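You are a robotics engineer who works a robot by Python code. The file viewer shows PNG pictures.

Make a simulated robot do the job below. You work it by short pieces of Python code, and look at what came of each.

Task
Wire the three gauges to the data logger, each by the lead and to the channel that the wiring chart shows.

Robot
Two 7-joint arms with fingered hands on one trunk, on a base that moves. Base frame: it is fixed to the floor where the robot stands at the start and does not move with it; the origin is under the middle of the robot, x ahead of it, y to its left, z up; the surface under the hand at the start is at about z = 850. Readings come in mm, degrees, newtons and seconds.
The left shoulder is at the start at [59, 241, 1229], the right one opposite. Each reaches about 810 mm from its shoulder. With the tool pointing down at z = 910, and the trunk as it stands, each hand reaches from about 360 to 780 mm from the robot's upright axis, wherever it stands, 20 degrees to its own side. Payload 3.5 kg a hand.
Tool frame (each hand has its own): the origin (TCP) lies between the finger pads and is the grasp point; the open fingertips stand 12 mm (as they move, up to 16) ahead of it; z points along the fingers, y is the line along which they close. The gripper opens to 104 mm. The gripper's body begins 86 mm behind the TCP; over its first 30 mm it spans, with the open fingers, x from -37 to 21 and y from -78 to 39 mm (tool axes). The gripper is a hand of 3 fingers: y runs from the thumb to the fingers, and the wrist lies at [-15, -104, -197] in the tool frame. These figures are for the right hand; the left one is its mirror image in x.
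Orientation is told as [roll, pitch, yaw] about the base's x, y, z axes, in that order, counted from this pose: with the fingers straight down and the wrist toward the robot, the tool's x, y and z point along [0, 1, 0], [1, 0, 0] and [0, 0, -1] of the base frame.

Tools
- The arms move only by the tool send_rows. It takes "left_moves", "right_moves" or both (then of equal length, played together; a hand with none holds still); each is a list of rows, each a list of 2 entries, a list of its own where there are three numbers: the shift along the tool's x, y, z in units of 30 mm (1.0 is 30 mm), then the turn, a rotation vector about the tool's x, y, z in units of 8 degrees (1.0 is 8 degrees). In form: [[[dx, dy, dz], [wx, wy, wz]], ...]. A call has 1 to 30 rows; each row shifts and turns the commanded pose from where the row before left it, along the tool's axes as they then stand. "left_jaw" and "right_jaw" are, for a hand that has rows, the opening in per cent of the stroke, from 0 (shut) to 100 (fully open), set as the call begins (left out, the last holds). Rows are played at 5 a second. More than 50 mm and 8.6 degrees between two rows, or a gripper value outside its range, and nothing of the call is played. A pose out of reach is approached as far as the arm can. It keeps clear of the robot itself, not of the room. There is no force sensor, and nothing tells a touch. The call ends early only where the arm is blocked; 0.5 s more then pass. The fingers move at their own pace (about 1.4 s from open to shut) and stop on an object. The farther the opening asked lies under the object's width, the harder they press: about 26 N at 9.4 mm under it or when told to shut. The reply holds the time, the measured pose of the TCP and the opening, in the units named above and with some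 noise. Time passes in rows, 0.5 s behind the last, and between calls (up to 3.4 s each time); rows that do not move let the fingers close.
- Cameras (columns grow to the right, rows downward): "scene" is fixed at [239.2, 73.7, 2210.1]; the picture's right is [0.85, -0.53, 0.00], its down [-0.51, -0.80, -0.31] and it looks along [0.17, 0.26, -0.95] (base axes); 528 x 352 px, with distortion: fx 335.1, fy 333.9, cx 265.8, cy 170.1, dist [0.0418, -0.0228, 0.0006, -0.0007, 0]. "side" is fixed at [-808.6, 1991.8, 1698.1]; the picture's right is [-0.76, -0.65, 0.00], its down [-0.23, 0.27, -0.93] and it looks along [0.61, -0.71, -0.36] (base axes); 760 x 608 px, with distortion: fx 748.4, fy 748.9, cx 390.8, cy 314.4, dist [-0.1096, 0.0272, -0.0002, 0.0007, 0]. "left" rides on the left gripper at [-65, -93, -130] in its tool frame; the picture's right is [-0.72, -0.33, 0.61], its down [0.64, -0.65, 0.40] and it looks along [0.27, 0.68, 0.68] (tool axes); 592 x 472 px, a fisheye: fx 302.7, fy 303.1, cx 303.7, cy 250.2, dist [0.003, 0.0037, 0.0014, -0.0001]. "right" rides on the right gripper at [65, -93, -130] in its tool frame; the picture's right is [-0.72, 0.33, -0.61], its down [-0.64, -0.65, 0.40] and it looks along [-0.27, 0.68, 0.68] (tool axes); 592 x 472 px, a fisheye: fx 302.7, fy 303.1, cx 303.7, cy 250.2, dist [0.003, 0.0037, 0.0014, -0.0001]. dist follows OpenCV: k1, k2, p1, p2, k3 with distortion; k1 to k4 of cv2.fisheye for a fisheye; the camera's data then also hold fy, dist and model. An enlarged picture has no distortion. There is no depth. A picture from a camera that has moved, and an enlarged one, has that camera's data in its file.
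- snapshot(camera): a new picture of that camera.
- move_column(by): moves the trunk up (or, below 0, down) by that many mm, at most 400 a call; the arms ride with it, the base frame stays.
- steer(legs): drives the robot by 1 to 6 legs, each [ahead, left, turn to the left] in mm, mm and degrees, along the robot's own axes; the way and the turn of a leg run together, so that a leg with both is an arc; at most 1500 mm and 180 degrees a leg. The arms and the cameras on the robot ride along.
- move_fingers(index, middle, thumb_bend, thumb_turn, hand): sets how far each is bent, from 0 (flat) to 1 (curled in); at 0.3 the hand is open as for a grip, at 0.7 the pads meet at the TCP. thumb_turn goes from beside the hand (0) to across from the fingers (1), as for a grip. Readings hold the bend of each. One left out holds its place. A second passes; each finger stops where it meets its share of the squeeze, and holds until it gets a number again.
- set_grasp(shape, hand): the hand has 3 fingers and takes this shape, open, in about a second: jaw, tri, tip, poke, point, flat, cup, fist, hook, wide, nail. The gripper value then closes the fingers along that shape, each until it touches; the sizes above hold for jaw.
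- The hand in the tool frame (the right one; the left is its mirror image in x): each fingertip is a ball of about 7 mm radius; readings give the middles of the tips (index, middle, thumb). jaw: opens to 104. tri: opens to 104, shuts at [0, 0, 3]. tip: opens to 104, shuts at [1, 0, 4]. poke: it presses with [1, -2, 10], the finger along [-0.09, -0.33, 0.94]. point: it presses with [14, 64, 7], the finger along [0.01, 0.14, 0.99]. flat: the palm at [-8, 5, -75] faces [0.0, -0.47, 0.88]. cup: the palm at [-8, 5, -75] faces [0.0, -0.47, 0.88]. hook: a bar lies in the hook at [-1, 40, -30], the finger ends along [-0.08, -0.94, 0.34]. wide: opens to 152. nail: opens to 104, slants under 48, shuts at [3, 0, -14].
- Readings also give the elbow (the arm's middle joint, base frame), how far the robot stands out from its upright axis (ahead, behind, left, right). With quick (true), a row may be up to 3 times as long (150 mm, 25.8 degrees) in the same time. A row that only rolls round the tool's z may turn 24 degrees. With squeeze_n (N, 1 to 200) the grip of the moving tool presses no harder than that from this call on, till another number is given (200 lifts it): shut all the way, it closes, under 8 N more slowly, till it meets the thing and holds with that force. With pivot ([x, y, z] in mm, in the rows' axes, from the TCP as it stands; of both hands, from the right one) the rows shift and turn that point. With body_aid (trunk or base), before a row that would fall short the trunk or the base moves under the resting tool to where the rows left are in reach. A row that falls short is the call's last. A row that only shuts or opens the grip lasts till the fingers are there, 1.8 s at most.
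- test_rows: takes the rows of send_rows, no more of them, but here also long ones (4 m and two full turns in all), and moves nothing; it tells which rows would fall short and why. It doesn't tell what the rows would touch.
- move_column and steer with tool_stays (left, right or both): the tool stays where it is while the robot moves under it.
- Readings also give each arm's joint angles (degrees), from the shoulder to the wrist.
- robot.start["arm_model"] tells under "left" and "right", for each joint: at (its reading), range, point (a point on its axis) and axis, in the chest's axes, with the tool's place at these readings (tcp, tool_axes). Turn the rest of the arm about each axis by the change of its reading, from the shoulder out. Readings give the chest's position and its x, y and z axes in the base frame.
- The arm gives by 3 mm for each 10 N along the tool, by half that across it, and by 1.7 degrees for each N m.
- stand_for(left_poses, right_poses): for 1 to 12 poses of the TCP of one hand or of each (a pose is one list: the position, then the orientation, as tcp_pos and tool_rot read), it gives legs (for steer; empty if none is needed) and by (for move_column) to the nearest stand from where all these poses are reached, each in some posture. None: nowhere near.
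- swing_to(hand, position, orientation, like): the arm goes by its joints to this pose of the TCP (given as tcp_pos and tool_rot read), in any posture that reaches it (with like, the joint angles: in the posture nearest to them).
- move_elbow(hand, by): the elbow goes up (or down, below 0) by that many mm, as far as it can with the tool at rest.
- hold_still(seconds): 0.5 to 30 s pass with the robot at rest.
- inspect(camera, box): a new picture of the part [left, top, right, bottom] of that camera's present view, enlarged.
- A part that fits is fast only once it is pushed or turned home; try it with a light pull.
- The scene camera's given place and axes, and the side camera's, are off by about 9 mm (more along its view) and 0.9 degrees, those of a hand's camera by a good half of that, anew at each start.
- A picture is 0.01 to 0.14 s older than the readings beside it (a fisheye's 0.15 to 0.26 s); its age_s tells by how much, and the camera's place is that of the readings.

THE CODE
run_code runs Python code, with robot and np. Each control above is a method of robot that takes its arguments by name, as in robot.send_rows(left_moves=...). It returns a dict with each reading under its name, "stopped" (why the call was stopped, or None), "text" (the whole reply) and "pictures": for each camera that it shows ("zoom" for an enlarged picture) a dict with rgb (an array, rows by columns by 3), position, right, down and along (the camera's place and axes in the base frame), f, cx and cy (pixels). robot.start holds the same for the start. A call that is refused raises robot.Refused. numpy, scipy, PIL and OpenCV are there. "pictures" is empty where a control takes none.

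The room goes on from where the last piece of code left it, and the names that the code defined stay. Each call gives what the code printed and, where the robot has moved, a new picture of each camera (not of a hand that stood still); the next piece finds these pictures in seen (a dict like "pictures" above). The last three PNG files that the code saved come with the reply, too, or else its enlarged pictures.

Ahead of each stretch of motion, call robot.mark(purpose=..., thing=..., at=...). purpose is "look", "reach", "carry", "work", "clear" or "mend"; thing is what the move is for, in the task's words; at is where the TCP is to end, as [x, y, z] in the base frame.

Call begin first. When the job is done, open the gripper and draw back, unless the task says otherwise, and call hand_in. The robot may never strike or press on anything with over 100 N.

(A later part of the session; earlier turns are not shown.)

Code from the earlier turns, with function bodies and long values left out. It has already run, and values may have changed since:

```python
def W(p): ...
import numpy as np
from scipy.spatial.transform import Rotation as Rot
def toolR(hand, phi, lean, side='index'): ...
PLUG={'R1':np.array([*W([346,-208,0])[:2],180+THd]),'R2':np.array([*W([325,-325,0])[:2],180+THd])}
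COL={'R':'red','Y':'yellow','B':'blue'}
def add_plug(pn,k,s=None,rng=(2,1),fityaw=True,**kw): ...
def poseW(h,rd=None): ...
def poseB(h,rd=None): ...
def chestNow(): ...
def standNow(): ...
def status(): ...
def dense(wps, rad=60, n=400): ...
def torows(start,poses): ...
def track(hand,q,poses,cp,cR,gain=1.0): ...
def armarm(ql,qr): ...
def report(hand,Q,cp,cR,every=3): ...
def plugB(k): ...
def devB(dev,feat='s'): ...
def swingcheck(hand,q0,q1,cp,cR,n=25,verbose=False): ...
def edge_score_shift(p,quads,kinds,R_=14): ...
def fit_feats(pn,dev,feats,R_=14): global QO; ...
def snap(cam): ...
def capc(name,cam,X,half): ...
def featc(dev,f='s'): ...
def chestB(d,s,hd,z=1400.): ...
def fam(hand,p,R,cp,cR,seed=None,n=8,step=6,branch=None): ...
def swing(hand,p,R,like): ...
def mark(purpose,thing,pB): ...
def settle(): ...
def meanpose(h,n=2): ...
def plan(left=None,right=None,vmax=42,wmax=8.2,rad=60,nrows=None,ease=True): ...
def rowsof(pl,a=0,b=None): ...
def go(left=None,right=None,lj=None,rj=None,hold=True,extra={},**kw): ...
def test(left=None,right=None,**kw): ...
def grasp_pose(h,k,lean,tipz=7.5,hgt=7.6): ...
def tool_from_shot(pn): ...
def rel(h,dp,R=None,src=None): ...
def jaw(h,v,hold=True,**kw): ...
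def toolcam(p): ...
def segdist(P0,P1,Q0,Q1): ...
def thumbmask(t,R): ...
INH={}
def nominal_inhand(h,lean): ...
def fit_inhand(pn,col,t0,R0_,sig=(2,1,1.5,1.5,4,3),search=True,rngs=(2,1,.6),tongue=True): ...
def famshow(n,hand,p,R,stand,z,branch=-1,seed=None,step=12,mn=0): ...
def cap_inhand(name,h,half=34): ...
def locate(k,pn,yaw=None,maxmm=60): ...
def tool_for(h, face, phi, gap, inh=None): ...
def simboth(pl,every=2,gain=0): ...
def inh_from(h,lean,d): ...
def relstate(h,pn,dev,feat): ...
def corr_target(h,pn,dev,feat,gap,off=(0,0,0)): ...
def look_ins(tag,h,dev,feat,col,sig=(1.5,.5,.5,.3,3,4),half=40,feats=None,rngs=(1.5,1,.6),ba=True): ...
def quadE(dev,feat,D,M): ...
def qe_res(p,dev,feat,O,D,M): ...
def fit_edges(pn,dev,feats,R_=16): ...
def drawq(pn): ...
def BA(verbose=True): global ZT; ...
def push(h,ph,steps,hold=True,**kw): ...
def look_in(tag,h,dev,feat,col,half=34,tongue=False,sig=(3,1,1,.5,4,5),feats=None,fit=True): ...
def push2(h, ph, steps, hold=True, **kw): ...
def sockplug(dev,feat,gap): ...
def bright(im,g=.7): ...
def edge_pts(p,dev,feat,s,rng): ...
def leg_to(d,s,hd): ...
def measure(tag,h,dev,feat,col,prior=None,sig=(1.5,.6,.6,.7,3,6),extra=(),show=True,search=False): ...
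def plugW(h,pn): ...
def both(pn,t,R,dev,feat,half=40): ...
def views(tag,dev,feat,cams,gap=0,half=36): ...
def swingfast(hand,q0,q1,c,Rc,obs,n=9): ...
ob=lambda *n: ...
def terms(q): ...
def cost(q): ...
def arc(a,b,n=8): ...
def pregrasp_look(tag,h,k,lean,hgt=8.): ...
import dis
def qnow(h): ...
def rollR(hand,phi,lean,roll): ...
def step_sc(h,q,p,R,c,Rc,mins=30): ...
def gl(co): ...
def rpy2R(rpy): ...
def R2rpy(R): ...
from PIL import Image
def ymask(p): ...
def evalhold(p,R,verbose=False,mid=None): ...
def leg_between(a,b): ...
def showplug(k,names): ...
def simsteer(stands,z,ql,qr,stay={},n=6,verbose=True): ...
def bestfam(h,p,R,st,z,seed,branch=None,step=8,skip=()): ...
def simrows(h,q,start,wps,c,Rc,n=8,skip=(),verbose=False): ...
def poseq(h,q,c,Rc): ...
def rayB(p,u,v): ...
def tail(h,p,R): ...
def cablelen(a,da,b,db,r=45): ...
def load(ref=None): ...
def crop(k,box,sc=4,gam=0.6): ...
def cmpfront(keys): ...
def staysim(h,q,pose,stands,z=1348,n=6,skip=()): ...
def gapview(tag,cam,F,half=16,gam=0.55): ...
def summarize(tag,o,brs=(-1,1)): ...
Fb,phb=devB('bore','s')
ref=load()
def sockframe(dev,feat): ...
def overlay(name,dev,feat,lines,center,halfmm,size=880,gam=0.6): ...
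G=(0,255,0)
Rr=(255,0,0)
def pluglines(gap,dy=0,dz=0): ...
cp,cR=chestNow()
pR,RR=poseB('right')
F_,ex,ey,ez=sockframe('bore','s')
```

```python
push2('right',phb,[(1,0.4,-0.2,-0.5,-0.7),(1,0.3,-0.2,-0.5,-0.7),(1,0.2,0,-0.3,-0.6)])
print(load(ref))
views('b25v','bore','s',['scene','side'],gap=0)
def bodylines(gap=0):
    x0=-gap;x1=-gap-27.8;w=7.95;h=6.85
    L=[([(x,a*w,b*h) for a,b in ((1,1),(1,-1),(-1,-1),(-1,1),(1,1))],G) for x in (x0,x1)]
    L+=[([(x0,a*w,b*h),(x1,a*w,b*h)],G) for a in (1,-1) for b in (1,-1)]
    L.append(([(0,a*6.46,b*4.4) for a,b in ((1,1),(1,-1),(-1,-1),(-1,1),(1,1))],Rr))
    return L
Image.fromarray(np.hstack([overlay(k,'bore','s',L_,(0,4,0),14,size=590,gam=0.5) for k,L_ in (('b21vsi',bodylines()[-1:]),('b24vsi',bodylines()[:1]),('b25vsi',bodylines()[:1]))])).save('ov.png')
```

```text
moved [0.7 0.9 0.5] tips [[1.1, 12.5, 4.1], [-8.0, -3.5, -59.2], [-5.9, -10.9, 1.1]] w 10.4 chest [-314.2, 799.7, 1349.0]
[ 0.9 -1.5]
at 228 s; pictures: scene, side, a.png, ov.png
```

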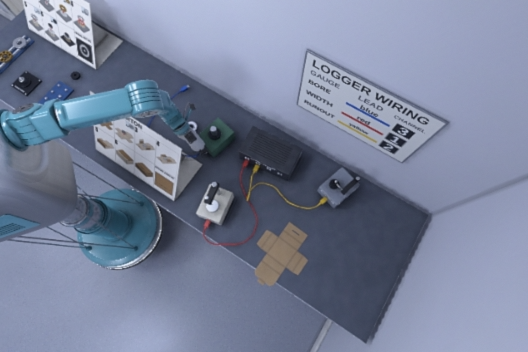

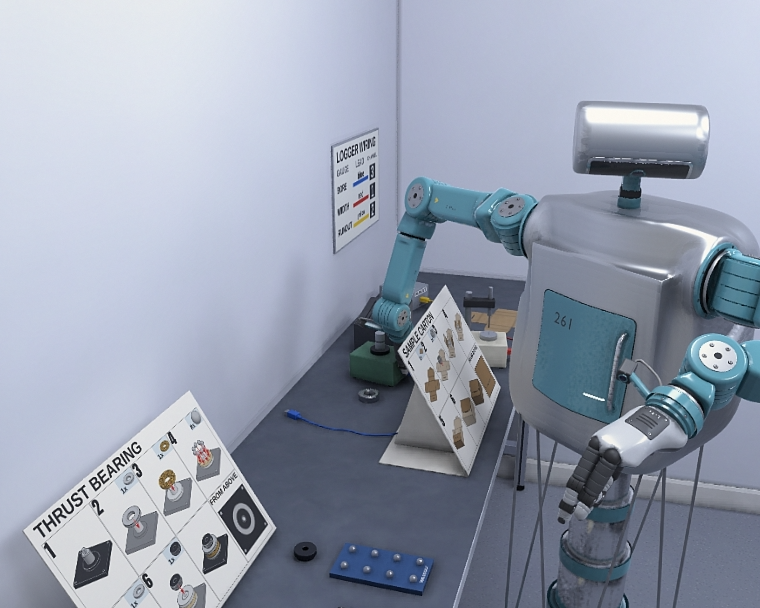

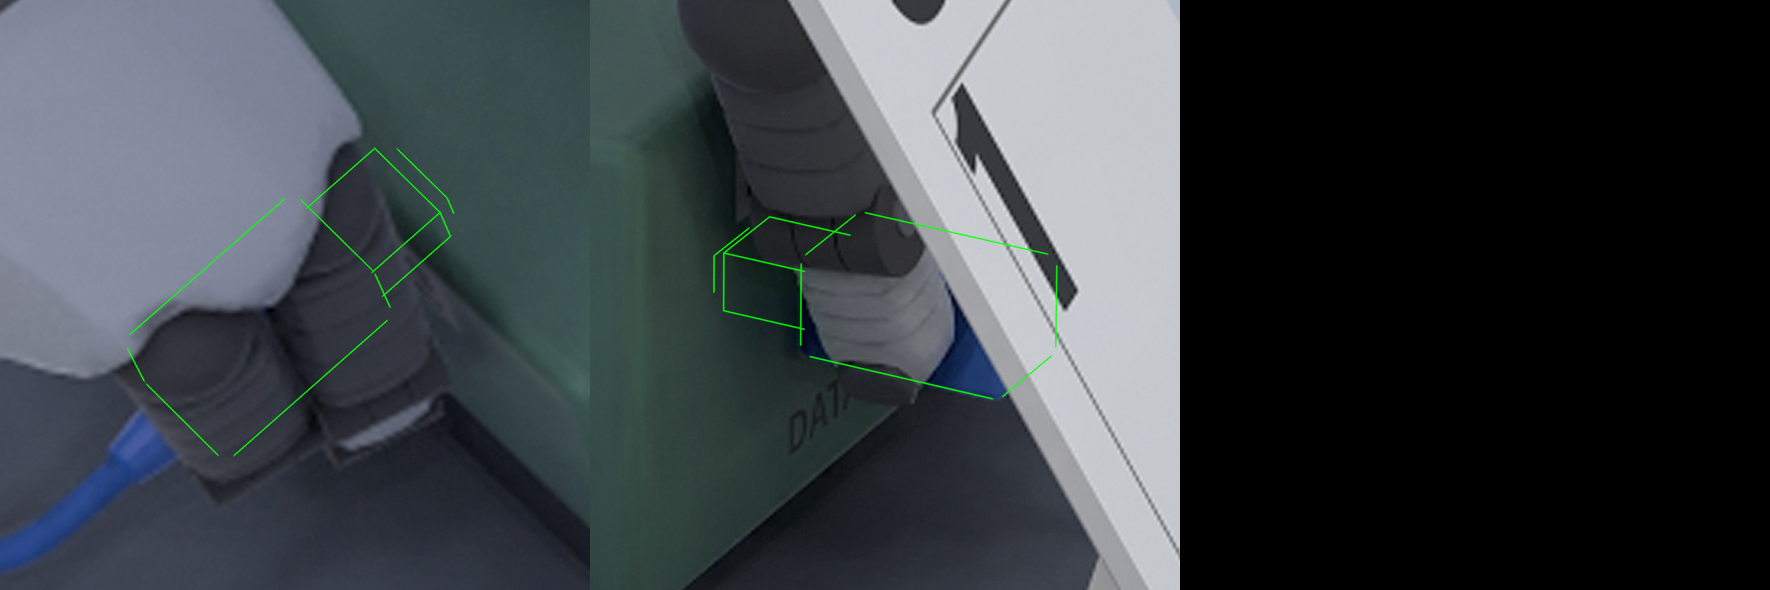

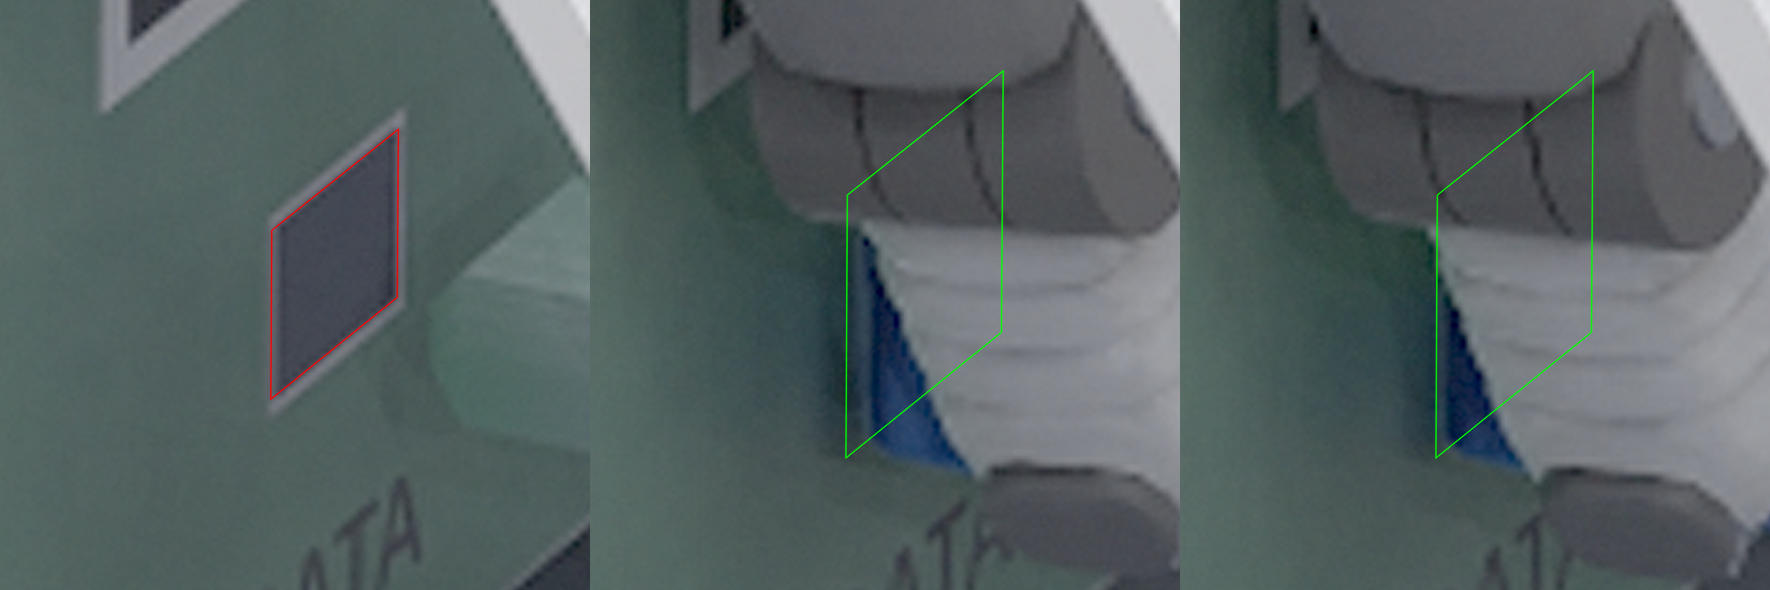

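```python
push2('right',phb,[(-3,-0.8,0.2,1.4),(-3,-0.8,0.2,1.4),(-2.5,-0.6,0.1,1.2),(-2,-0.4,0,0.8)])
print(load(ref)); status()
views('b26v','bore','s',['scene','side'],gap=0)
Image.fromarray(np.hstack([overlay(k,'bore','s',bodylines()[:1],(0,4,0),14,size=590,gam=0.5) for k in ('b25vsi','b26vsi')])).save('ov.png')
```

```text
moved [-3.7 -0.5 -2. ] tips [[1.1, 12.5, 4.1], [-8.0, -3.5, -59.2], [-2.8, -12.4, 1.9]] w 11.0 chest [-312.2, 800.3, 1348.7]
[ 0.1 -0.2]
t 229.9 stopped None stand [ 50.7 845.4  51.7] chest [-312.2, 800.3, 1348.7] tilt 0.5
left [ 113.7 1464.9 1223.5] [-16.8 -25.2  66. ] w 29.7 q [ 106.   79. -106.  123.   34.  -47.   85.] elbow [-292.6 1263.4 1362.8] clear (456, 'bench', 23) tips [[0.4, 21.4, 3.7], [9.0, -4.3, -47.8], [0.5, -22.4, 2.7]]
right [549.8 464.3 885.4] [   6.    -1.2 -106.2] w 11.0 q [  56.   98. -125.  100. -119.   57.    2.] elbow [ 486.9  520.  1344.5] clear (28, 'sign', 16) tips [[1.1, 12.5, 4.1], [-8.0, -3.5, -59.2], [-2.8, -12.4, 1.9]]
at 230 s; pictures: scene, right, side, a.png, ov.png
```

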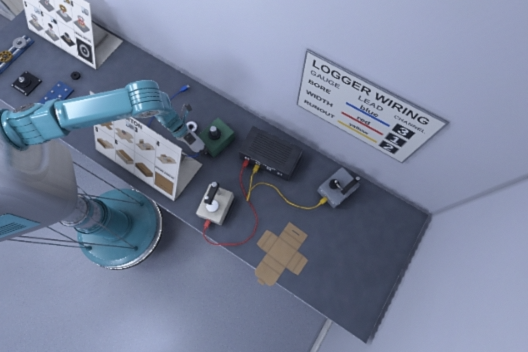

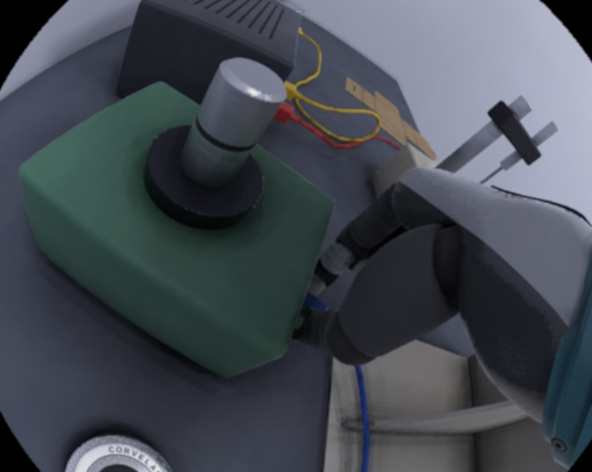

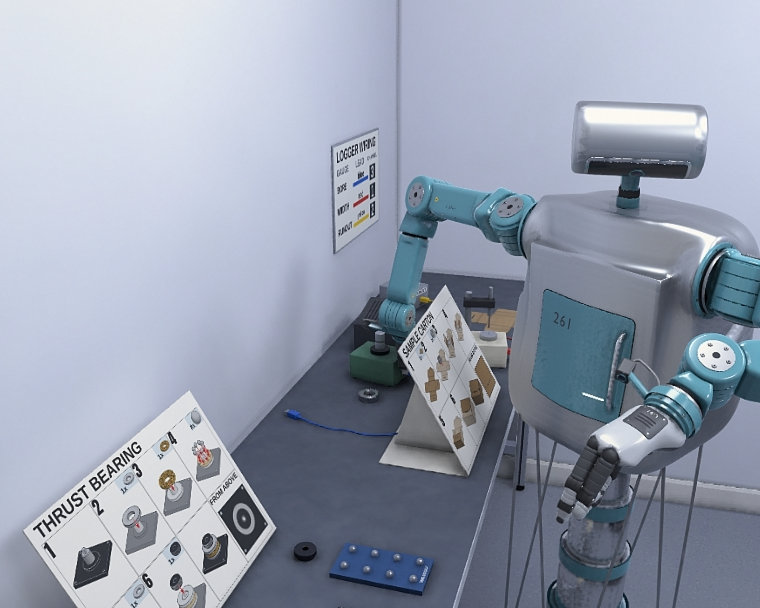

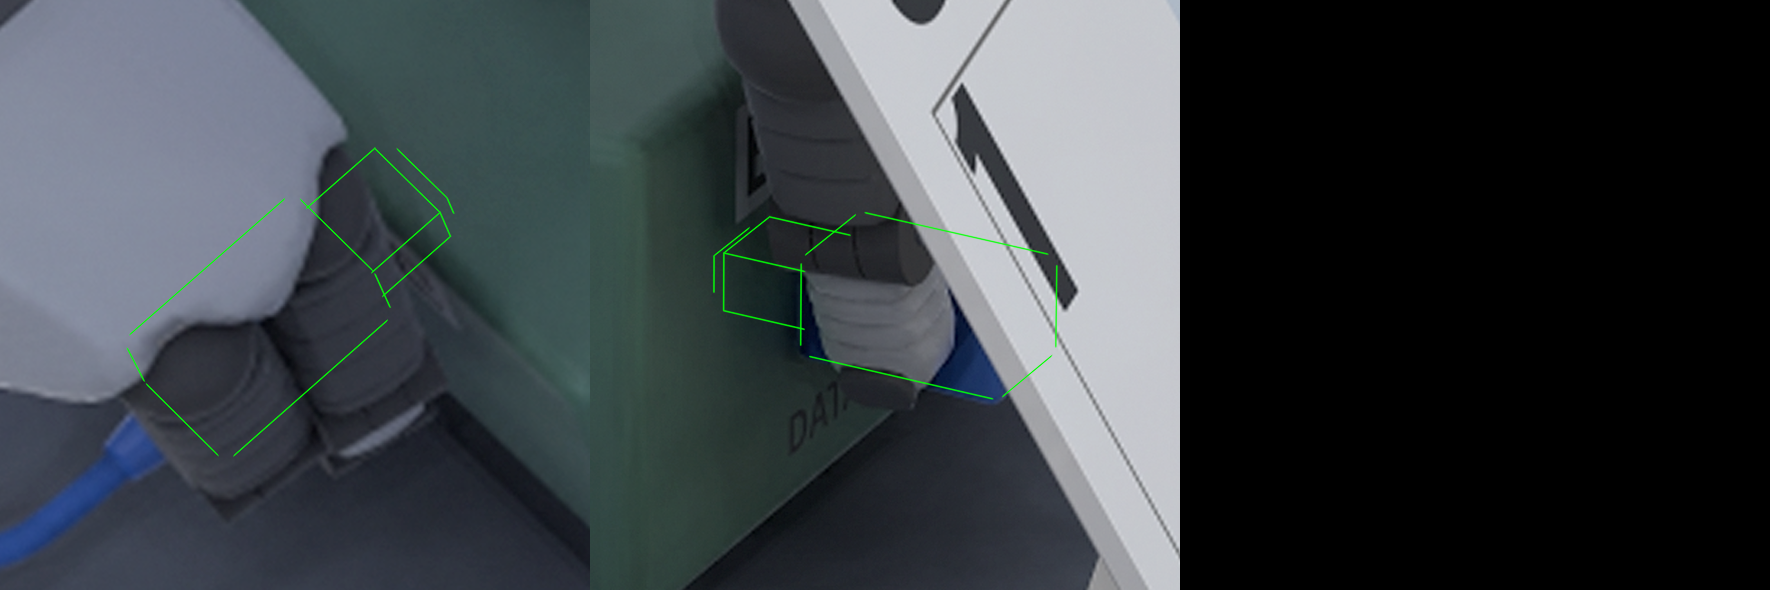

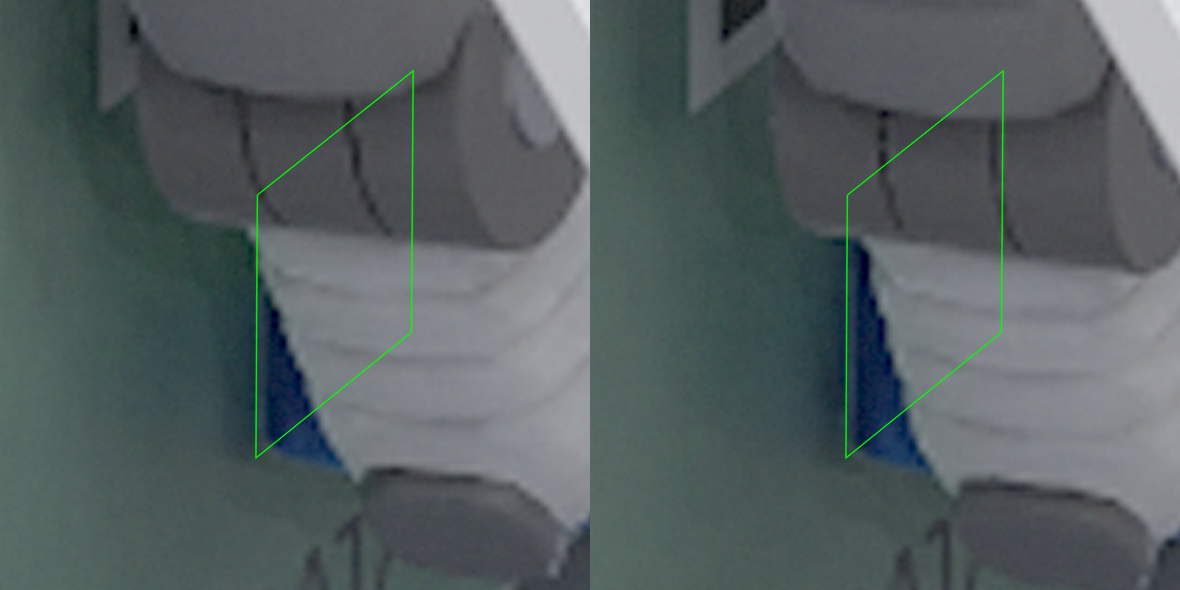

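```python
push2('right',phb,[(-1.8,0,0.5,0,1),(-1.8,0,0.5,0,1)])
print(load(ref))
views('b27v','bore','s',['side'],gap=0)
Image.fromarray(np.hstack([overlay(k,'bore','s',bodylines()[:1],(0,4,0),14,size=590,gam=0.5) for k in ('b25vsi','b27vsi')])).save('ov.png')
X=W(np.array([755,725,857.]))
_=capc('B1b_sc','scene',X,60); _=capc('B1b_si','side',X,55)
```

```text
moved [-0.5  1.5  1.7] tips [[1.1, 12.5, 4.1], [-8.0, -3.5, -59.2], [-1.9, -11.8, 1.8]] w 11.0 chest [-312.1, 800.5, 1349.1]
[0.  0.4]
at 231 s; pictures: scene, side, a.png, ov.png
```

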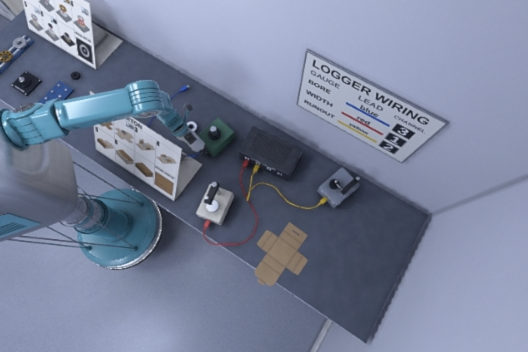

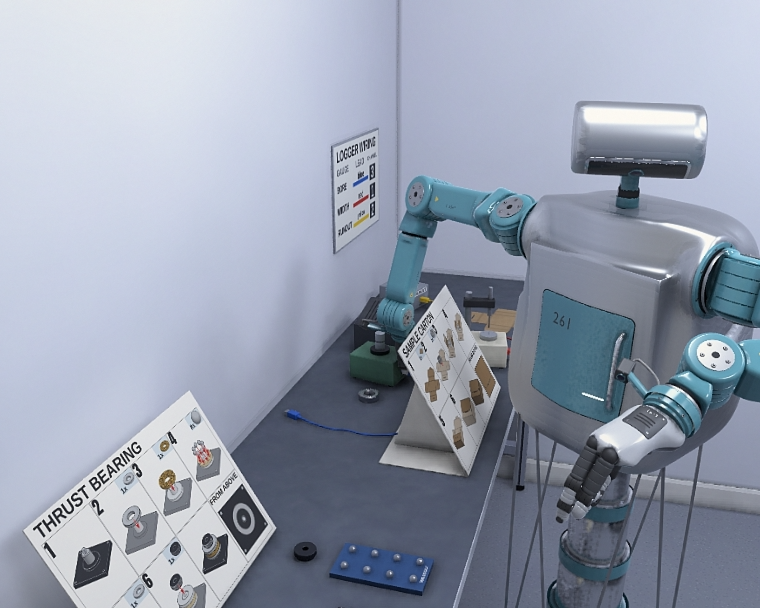

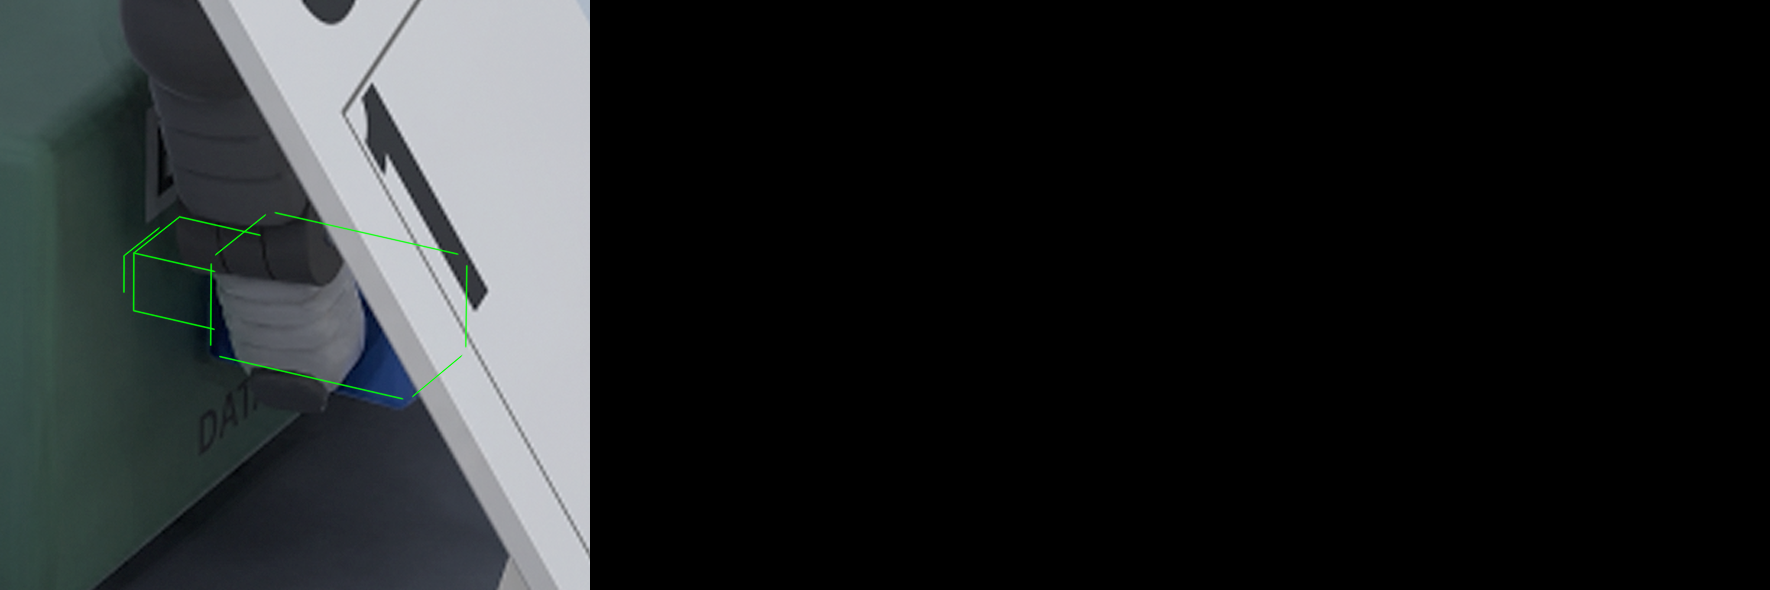

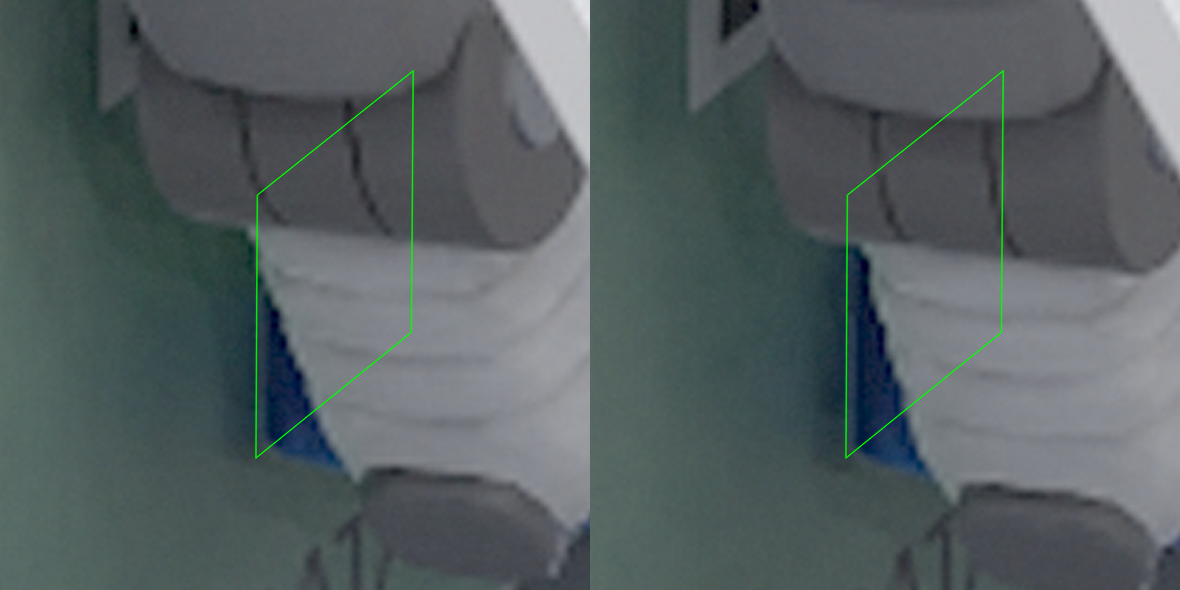

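```python
PLUG['B1b']=PLUG['B1'].copy()
print(COL)
locate('B1b','B1b_sc',yaw=0)
print(plugB('B1b'))
for it in range(3):
    print(add_plug('B1b_sc','B1b'),add_plug('B1b_si','B1b')); BA(False); print(plugB('B1b'))
showplug('B1b',['B1b_sc','B1b_si'])
```

```text
{'R': 'red', 'Y': 'yellow', 'B': 'blue'}
(array([773. , 719. , 857.4]), np.float64(0.0))
[ 5.7  4.1 -7.2] [  8.  -12.1 -21.3]
large res: [(('B1b_sc', 'B1b'), 1.4)]
(array([773.3, 715.1, 857.4]), np.float64(-20.119899959474832))
[ 2.5  2.9 -1. ] [ 0.4 -0.7 -1.1]
(array([773.4, 714.4, 857.4]), np.float64(-21.266189676727922))
[-0.1  0.5  0.3] [-0.4  0.1 -0. ]
(array([773.4, 714.5, 857.4]), np.float64(-21.259242144438137))
at 231 s; pictures: fit.png
```

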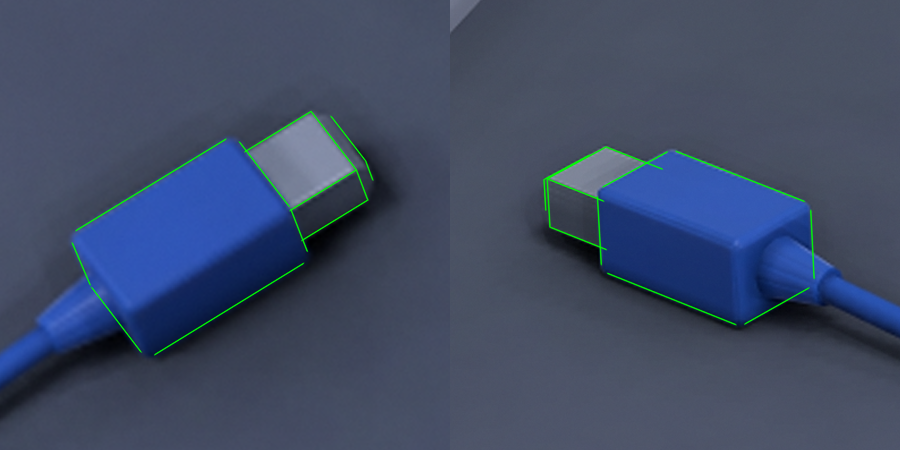

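```python
PINCH=16.5; LEANB1=25
gB1=grasp_pose('right','B1b',LEANB1,4,8); print(gB1[0])
cp,cR=chestNow(); pR,RR=poseB('right')
hov=gB1[0]+np.array([0,0,24])
wr=[(pR+np.array([-5,1,48]),toolR('right',-14,1)),(np.array([600,560,975.]),toolR('right',-17,8)),(np.array([735,700,950.]),toolR('right',-21,23)),(hov+np.array([-2,0,20]),gB1[1]),(hov,gB1[1])]
pl=plan(right=wr,vmax=34,rad=40); simboth(pl,every=1)
Q,_=track('right',qnow('right'),pl['right'][1],cp,cR,gain=0)
simrows('right',Q[-1],(hov,gB1[1]),[gB1],cp,cR,verbose=True,skip=('bench',))
```

```text
[756.5 721.1 862.2]
right True
   right 0 [  56.  102. -122.  102. -116.   59.   -4.] (34, 'sign', 17) self 283 elbow [ 473.  507. 1358.]
   right 1 [  58.  107. -117.  107. -116.   65.   -9.] (43, 'sign', 19) self 279 elbow [ 456.  493. 1374.]
   right 2 [  59.  108. -112.  109. -115.   72.   -8.] (54, 'sign', 20) self 279 elbow [ 456.  493. 1375.]
   right 3 [  61.  106. -109.  110. -114.   77.   -5.] (66, 'sign', 20) self 281 elbow [ 463.  499. 1369.]
   right 4 [  63.  103. -106.  110. -114.   82.   -2.] (80, 'sign', 20) self 283 elbow [ 474.  509. 1361.]
   right 5 [  64.   98. -104.  107. -113.   85.    1.] (96, 'sign', 20) self 285 elbow [ 489.  524. 1349.]
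   right 6 [  65.   93. -103.  102. -113.   87.    3.] (99, 'wall', 24) self 285 elbow [ 505.  545. 1336.]
   right 7 [  66.   87. -102.   97. -114.   89.    5.] (81, 'wall', 24) self 282 elbow [ 519.  567. 1323.]
   right 8 [  66.   81. -101.   91. -114.   90.    6.] (63, 'wall', 24) self 278 elbow [ 532.  592. 1311.]
   right 9 [  67.   75. -101.   84. -114.   91.    6.] (45, 'wall', 24) self 270 elbow [ 541.  620. 1298.]
   right 10 [  66.   69. -101.   75. -115.   90.    6.] (28, 'wall', 24) self 259 elbow [ 548.  651. 1284.]
   right 11 [  64.   61. -101.   64. -114.   87.    5.] (17, 'wall', 24) self 244 elbow [ 549.  684. 1263.]
   right 12 [  62.   57. -101.   57. -114.   84.    4.] (12, 'wall', 24) self 232 elbow [ 546.  704. 1246.]
   right 13 [  60.   55. -101.   53. -113.   82.    3.] (11, 'wall', 24) self 227 elbow [ 543.  711. 1238.]
armarm [385, 385, 385, 385, 385, 385, 385, 385, 385, 385, 385, 385, 385, 385]
every row is in reach
right fingertips at the last pose, as now bent (base frame): [[377.0, 962.0, 881.0], [342.0, 974.0, 935.0], [372.0, 985.0, 882.0]]
right True [57, 50, -101, 45, -112, 79, 1] mar 33 (11, 'wall', 24) self 215
at 231 s; pictures: scene, side
```

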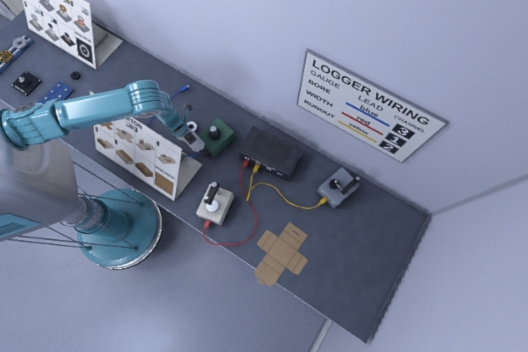

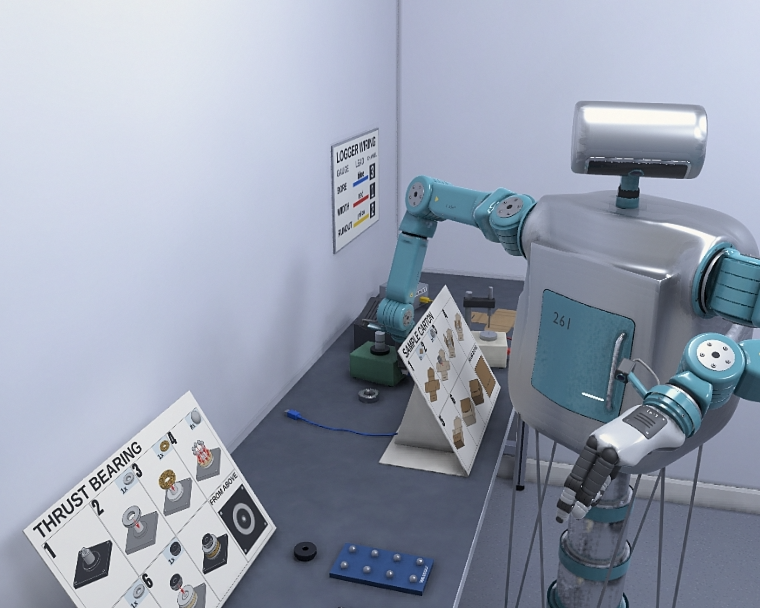

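```python
mark('clear','blue lead',wr[0][0])
jaw('right',28,hold=False)
mark('reach','blue lead',gB1[0])
go(right=wr,vmax=34,rad=40)
status(); print(load())
tg=pregrasp_look('b1r','right','B1b',LEANB1)
print(tg[0],plugB('B1b'))
```

```text
t 236.6 stopped None stand [ 50.6 845.5  51.7] chest [-312.5, 800.7, 1348.7] tilt 0.5
left [ 114.5 1464.8 1224. ] [-16.8 -25.2  66. ] w 29.7 q [ 106.   79. -106.  123.   34.  -47.   85.] elbow [-292.6 1263.4 1362.8] clear (458, 'bench', 23) tips [[0.4, 21.4, 3.7], [9.0, -4.3, -47.8], [0.5, -22.4, 2.7]]
right [756.8 720.5 886.7] [  24.7   -0.2 -111.2] w 29.0 q [  60.   55. -100.   53. -114.   83.    2.] elbow [ 542.3  712.8 1234.6] clear (10, 'wall', 24) tips [[0.1, 21.9, 4.1], [-9.3, -4.1, -47.7], [-0.5, -22.8, 3.1]]
[-41.9   0. ]
[10.  -0.1 -0. ]
to go [ -0.8   0.7 -23.4] turn [ 0.1 -0.3 -0.1]
[755.9 721.  863.2] (array([773.2, 714.4, 857.4]), np.float64(-21.252863021239243))
at 237 s; pictures: scene, right, side, a.png
```

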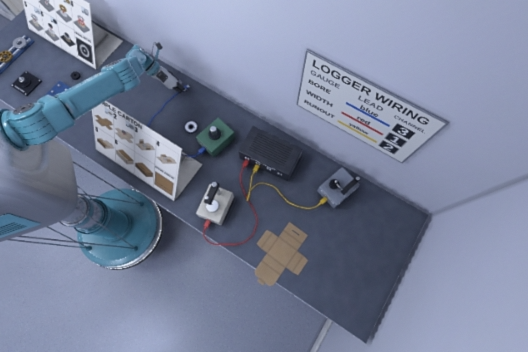

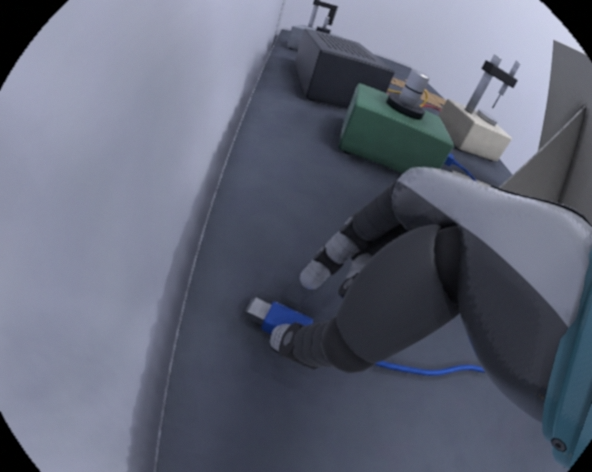

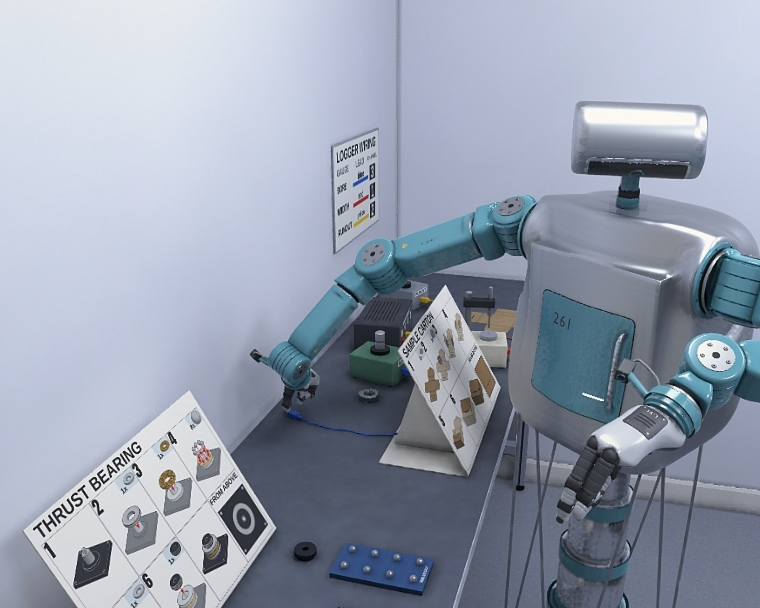

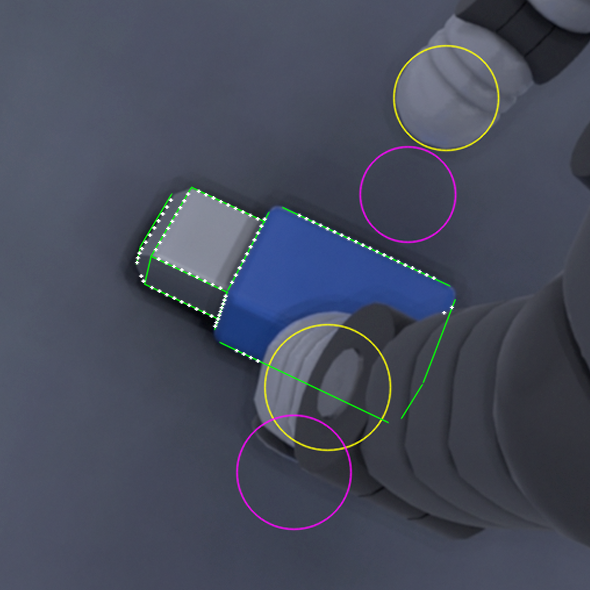

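```python
go(right=[tg],vmax=9,hold=False)
jaw('right',0)
INH['right']=nominal_inhand('right',LEANB1)
_=cap_inhand('b1a','right')
rr=fit_inhand('b1a','blue',*INH['right']); INH['right']=(rr[0],rr[1])
status()
views('b28v','bore','s',['scene','side'],gap=0)
p=capc('blay','scene',W(np.array([560,600,870.])),230)
Image.fromarray(np.hstack([rr[2],np.array(Image.fromarray(p['rgb']).resize((885,590)))])).save('fit.png')
```

```text
b1a delta(plug axes) xyz [-1.07  1.17 -1.05] roll,pitch(down+),yaw [1.24 0.73 1.62] n 92 med 0.29 t [13.12 -0.67 11.68]
t 240.0 stopped None stand [ 50.6 845.5  51.7] chest [-312.6, 798.9, 1348.2] tilt 0.5
left [ 114.5 1464.8 1224.1] [-16.8 -25.2  66. ] w 29.7 q [ 106.   79. -106.  123.   34.  -47.   85.] elbow [-292.6 1263.4 1362.8] clear (457, 'bench', 23) tips [[0.4, 21.4, 3.7], [9.0, -4.3, -47.8], [0.5, -22.4, 2.7]]
right [756.6 721.2 862.4] [  25.     0.2 -111.2] w 11.0 q [  57.   50. -100.   45. -113.   79.    1.] elbow [ 535.5  726.9 1218.6] clear (12, 'wall', 24) tips [[1.0, 12.1, 3.6], [-8.4, -2.6, -57.3], [-0.9, -12.3, 3.8]]
at 240 s; pictures: scene, right, side, a.png, fit.png
```

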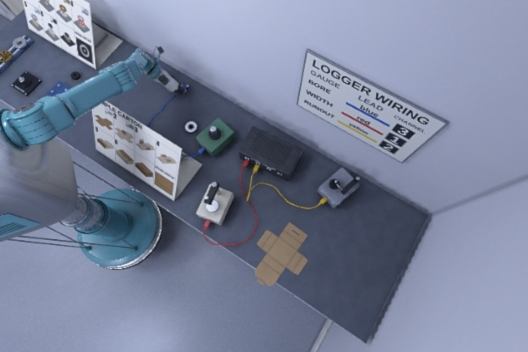

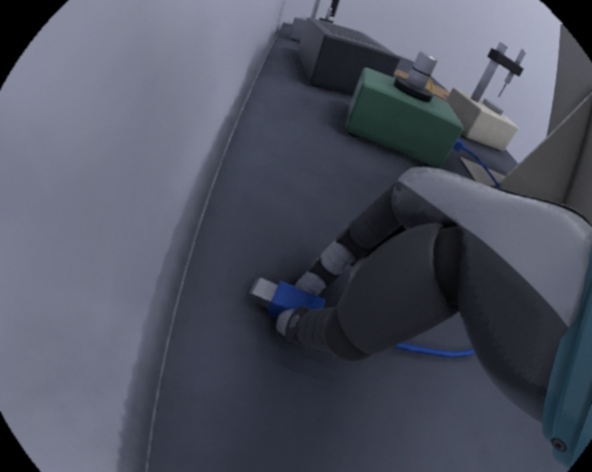

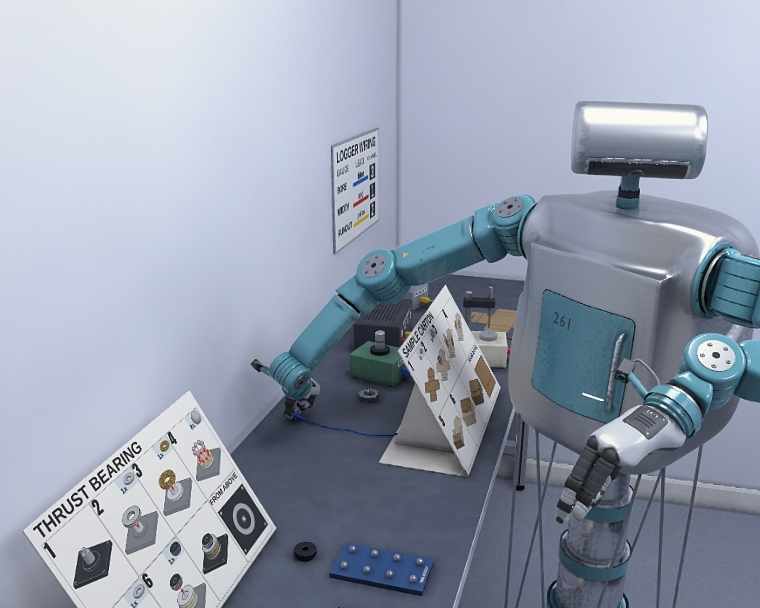

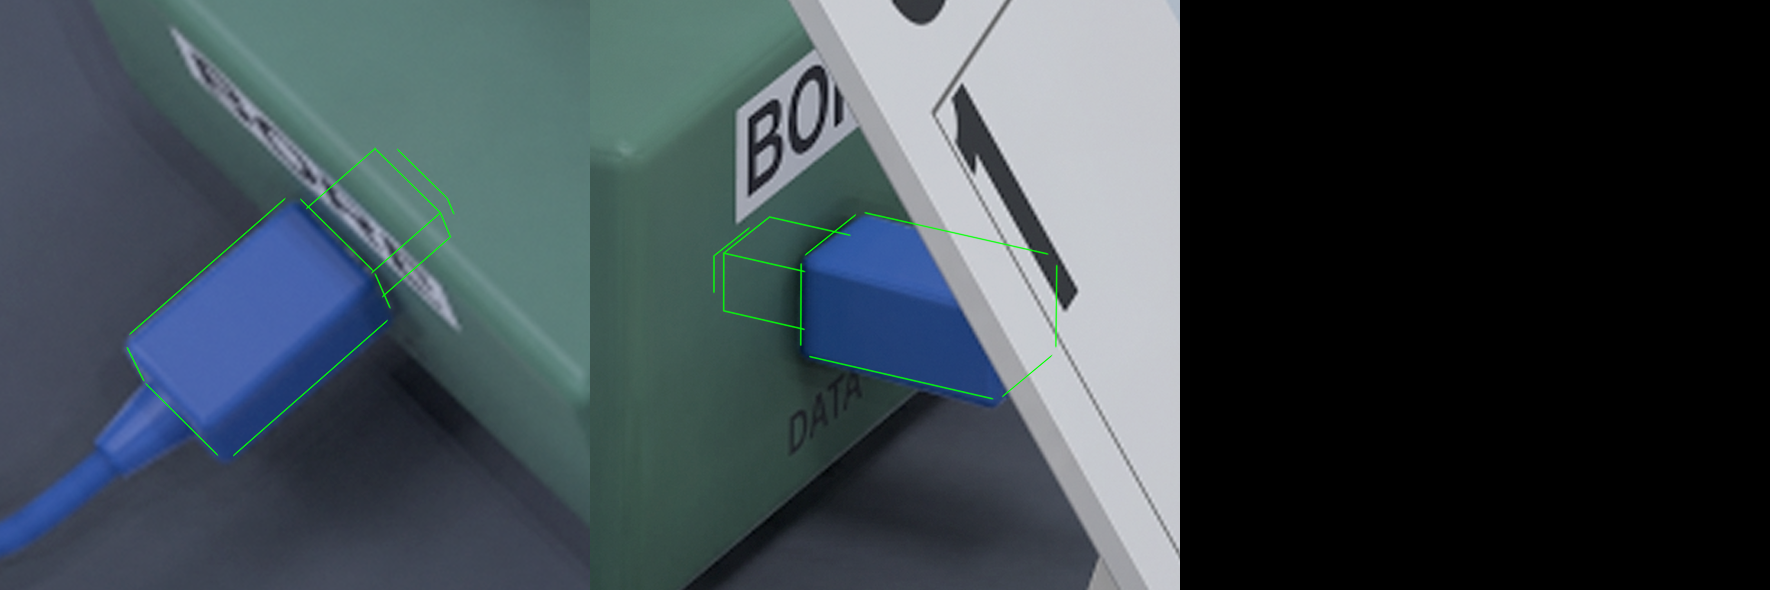

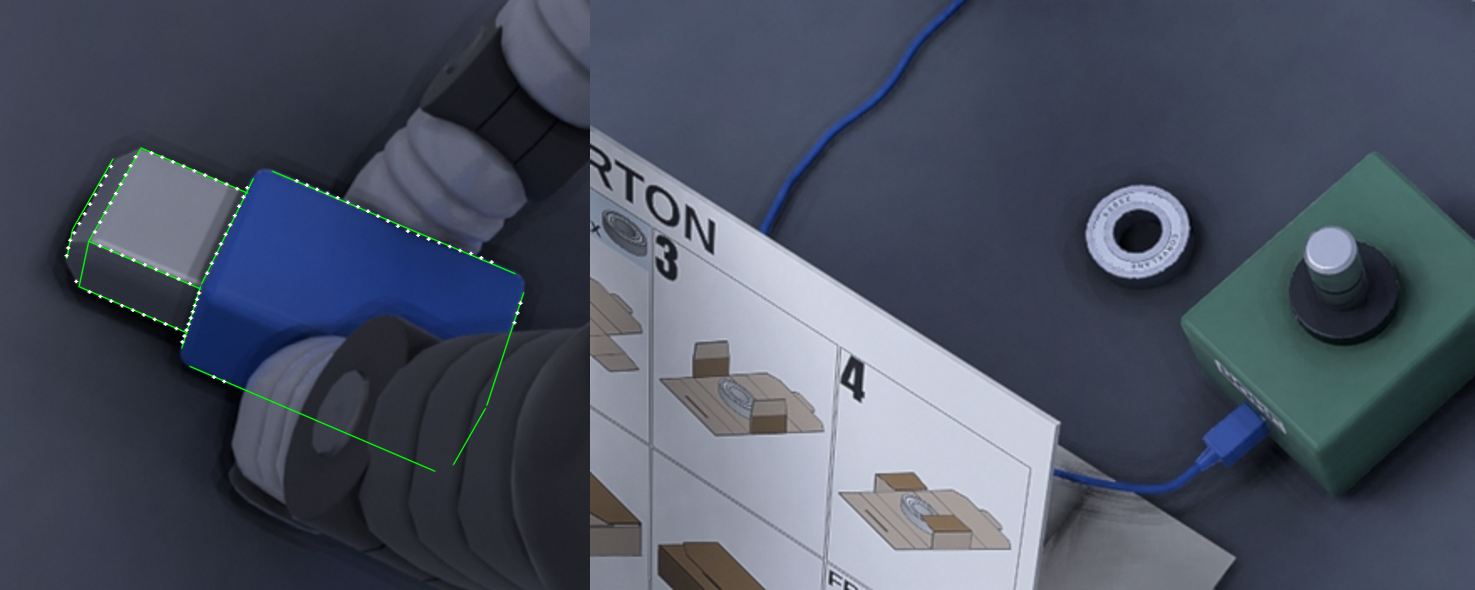

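```python
cp,cR=chestNow(); pR,RR=poseB('right')
F3,ph3=devB('log','s3'); print(F3,ph3)
pI,RI=tool_for('right',F3,ph3,0); pA,RA=tool_for('right',F3,ph3,32)
anc=Fb-28*np.array([np.cos(np.radians(phb)),np.sin(np.radians(phb)),0]); dan=-np.array([np.cos(np.radians(phb)),np.sin(np.radians(phb)),0])
print('now',cablelen(*tail('right',pR,RR),anc,dan),'final',cablelen(*tail('right',pA,RA),anc,dan))
for top,Rt in [((635,620,1170),rollR('right',-10,20,0)),((635,620,1170),rollR('right',-10,20,20)),((650,620,1150),rollR('right',-5,15,20)),((650,620,1150),rollR('right',-15,15,30))]:
    top=np.array(top,float)
    Q,*_=simrows('right',qnow('right'),(pR,RR),[(pR+np.array([-12,2,60]),RR),(top,Rt)],cp,cR,verbose=True,skip=('bench','wall'))
    for S3 in [(50,560,52),(45,520,45)]:
        c3,Rc3=chestB(*S3,1348); st=poseq('right',Q[-1],c3,Rc3)
        print('   ',S3,np.round(st[0]),round(cablelen(*tail('right',*st),anc,dan)),staysim('right',Q[-1],None,[standNow(),S3])[3],staysim('left',qnow('left'),None,[standNow(),S3])[3],end=' ')
        simrows('right',Q[-1],st,[(pA+np.array([-8,8,90]),RA),(pA,RA),(pI,RI)],c3,Rc3,verbose=True,skip=('bench','logger'))
```

```text
[621.3 178.9 882.4] 5.222853579752382
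now 396.7067227876156 final 362.9681705868118
right True [64, 111, -68, 127, -110, 114, -7] mar 0 (66, 'sign', 6) self 220
    (50, 560, 52) [ 637.  339. 1168.] 383 (129, 'chart', 24) (447, 'sign', 24) right False [-23, 94, -63, 102, -160, 54, 40] mar 0 (-14, 'widtharm', 19) self 258
    (45, 520, 45) [ 600.  229. 1168.] 429 (137, 'wall', 24) (388, 'sign', 24) right True [47, 88, -113, 105, -155, 67, 21] mar 6 (-16, 'widtharm', 19) self 265
right True [84, 122, -79, 128, -106, 100, -14] mar 15 (66, 'sign', 6) self 220
    (50, 560, 52) [ 637.  339. 1168.] 383 (131, 'chart', 24) (447, 'sign', 24) right False [-23, 94, -63, 102, -160, 54, 40] mar 0 (-14, 'widtharm', 19) self 235
    (45, 520, 45) [ 600.  229. 1168.] 428 (144, 'sign', 23) (388, 'sign', 24) right True [69, 88, -136, 105, -154, 66, 22] mar 6 (-15, 'widtharm', 19) self 256
right True [82, 120, -82, 122, -106, 96, -25] mar 19 (66, 'sign', 6) self 220
    (50, 560, 52) [ 652.  339. 1148.] 378 (106, 'chart', 24) (447, 'sign', 24) right False [-23, 94, -63, 102, -160, 54, 40] mar 0 (-14, 'widtharm', 19) self 238
    (45, 520, 45) [ 615.  227. 1148.] 424 (123, 'wall', 24) (388, 'sign', 24) right True [69, 88, -136, 105, -154, 66, 22] mar 6 (-15, 'widtharm', 19) self 259
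right True [82, 124, -82, 121, -99, 88, -18] mar 23 (66, 'sign', 6) self 220
    (50, 560, 52) [ 652.  339. 1148.] 374 (108, 'chart', 24) (447, 'sign', 24) right False [-23, 94, -63, 102, -160, 54, 40] mar 0 (-14, 'widtharm', 19) self 236
    (45, 520, 45) [ 615.  227. 1148.] 419 (124, 'chart', 24) (388, 'sign', 24) right True [66, 88, -133, 105, -154, 67, 22] mar 6 (-15, 'widtharm', 19) self 253
at 240 s; pictures: none, as the robot has not moved
```

```python
for lean in (6,11):
  ih=nominal_inhand('right',lean)
  for S3 in [(50,560,52),(45,520,45),(40,520,35),(35,480,25),(30,540,25)]:
    for gap in (30,):
        summarize(f'lean{lean} {S3} gap{gap}',bestfam('right',*tool_for('right',F3,ph3,gap,inh=ih),S3,1348,np.array([69,88,-136,105,-154,66,22.]),branch=1,step=8,skip=('bench','logger')),(1,))
```

```text
lean6 (50, 560, 52) gap30 1 37 24 [61, 101, -133, 102, -138, 51, -4] (52, 'widtharm', 19) m14 s283 q3 -137 141
lean6 (45, 520, 45) gap30 1 46 28 [73, 93, -132, 103, -135, 65, -9] (52, 'widtharm', 19) m15 s284 q3 -138 140
lean6 (40, 520, 35) gap30 1 46 27 [77, 80, -129, 99, -131, 69, -14] (52, 'widtharm', 19) m18 s277 q3 -135 140
lean6 (35, 480, 25) gap30 1 24 16 [79, 60, -126, 91, -125, 75, -16] (52, 'widtharm', 19) m21 s242 q3 -137 -48
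lean6 (30, 540, 25) gap30 1 49 23 [79, 66, -127, 89, -127, 69, -22] (52, 'widtharm', 19) m20 s256 q3 -139 141
lean11 (50, 560, 52) gap30 1 35 23 [67, 102, -139, 104, -147, 53, 5] (34, 'widtharm', 19) m8 s281 q3 -139 139
lean11 (45, 520, 45) gap30 1 42 26 [72, 93, -134, 106, -141, 64, 0] (34, 'widtharm', 19) m13 s284 q3 -139 137
lean11 (40, 520, 35) gap30 1 38 27 [76, 80, -130, 101, -137, 69, -7] (34, 'widtharm', 19) m17 s277 q3 -136 137
lean11 (35, 480, 25) gap30 1 22 17 [78, 61, -126, 95, -131, 75, -10] (34, 'widtharm', 19) m21 s245 q3 -138 -43
lean11 (30, 540, 25) gap30 1 41 24 [78, 68, -128, 92, -133, 68, -15] (34, 'widtharm', 19) m19 s259 q3 -140 140
at 240 s; pictures: none, as the robot has not moved
```

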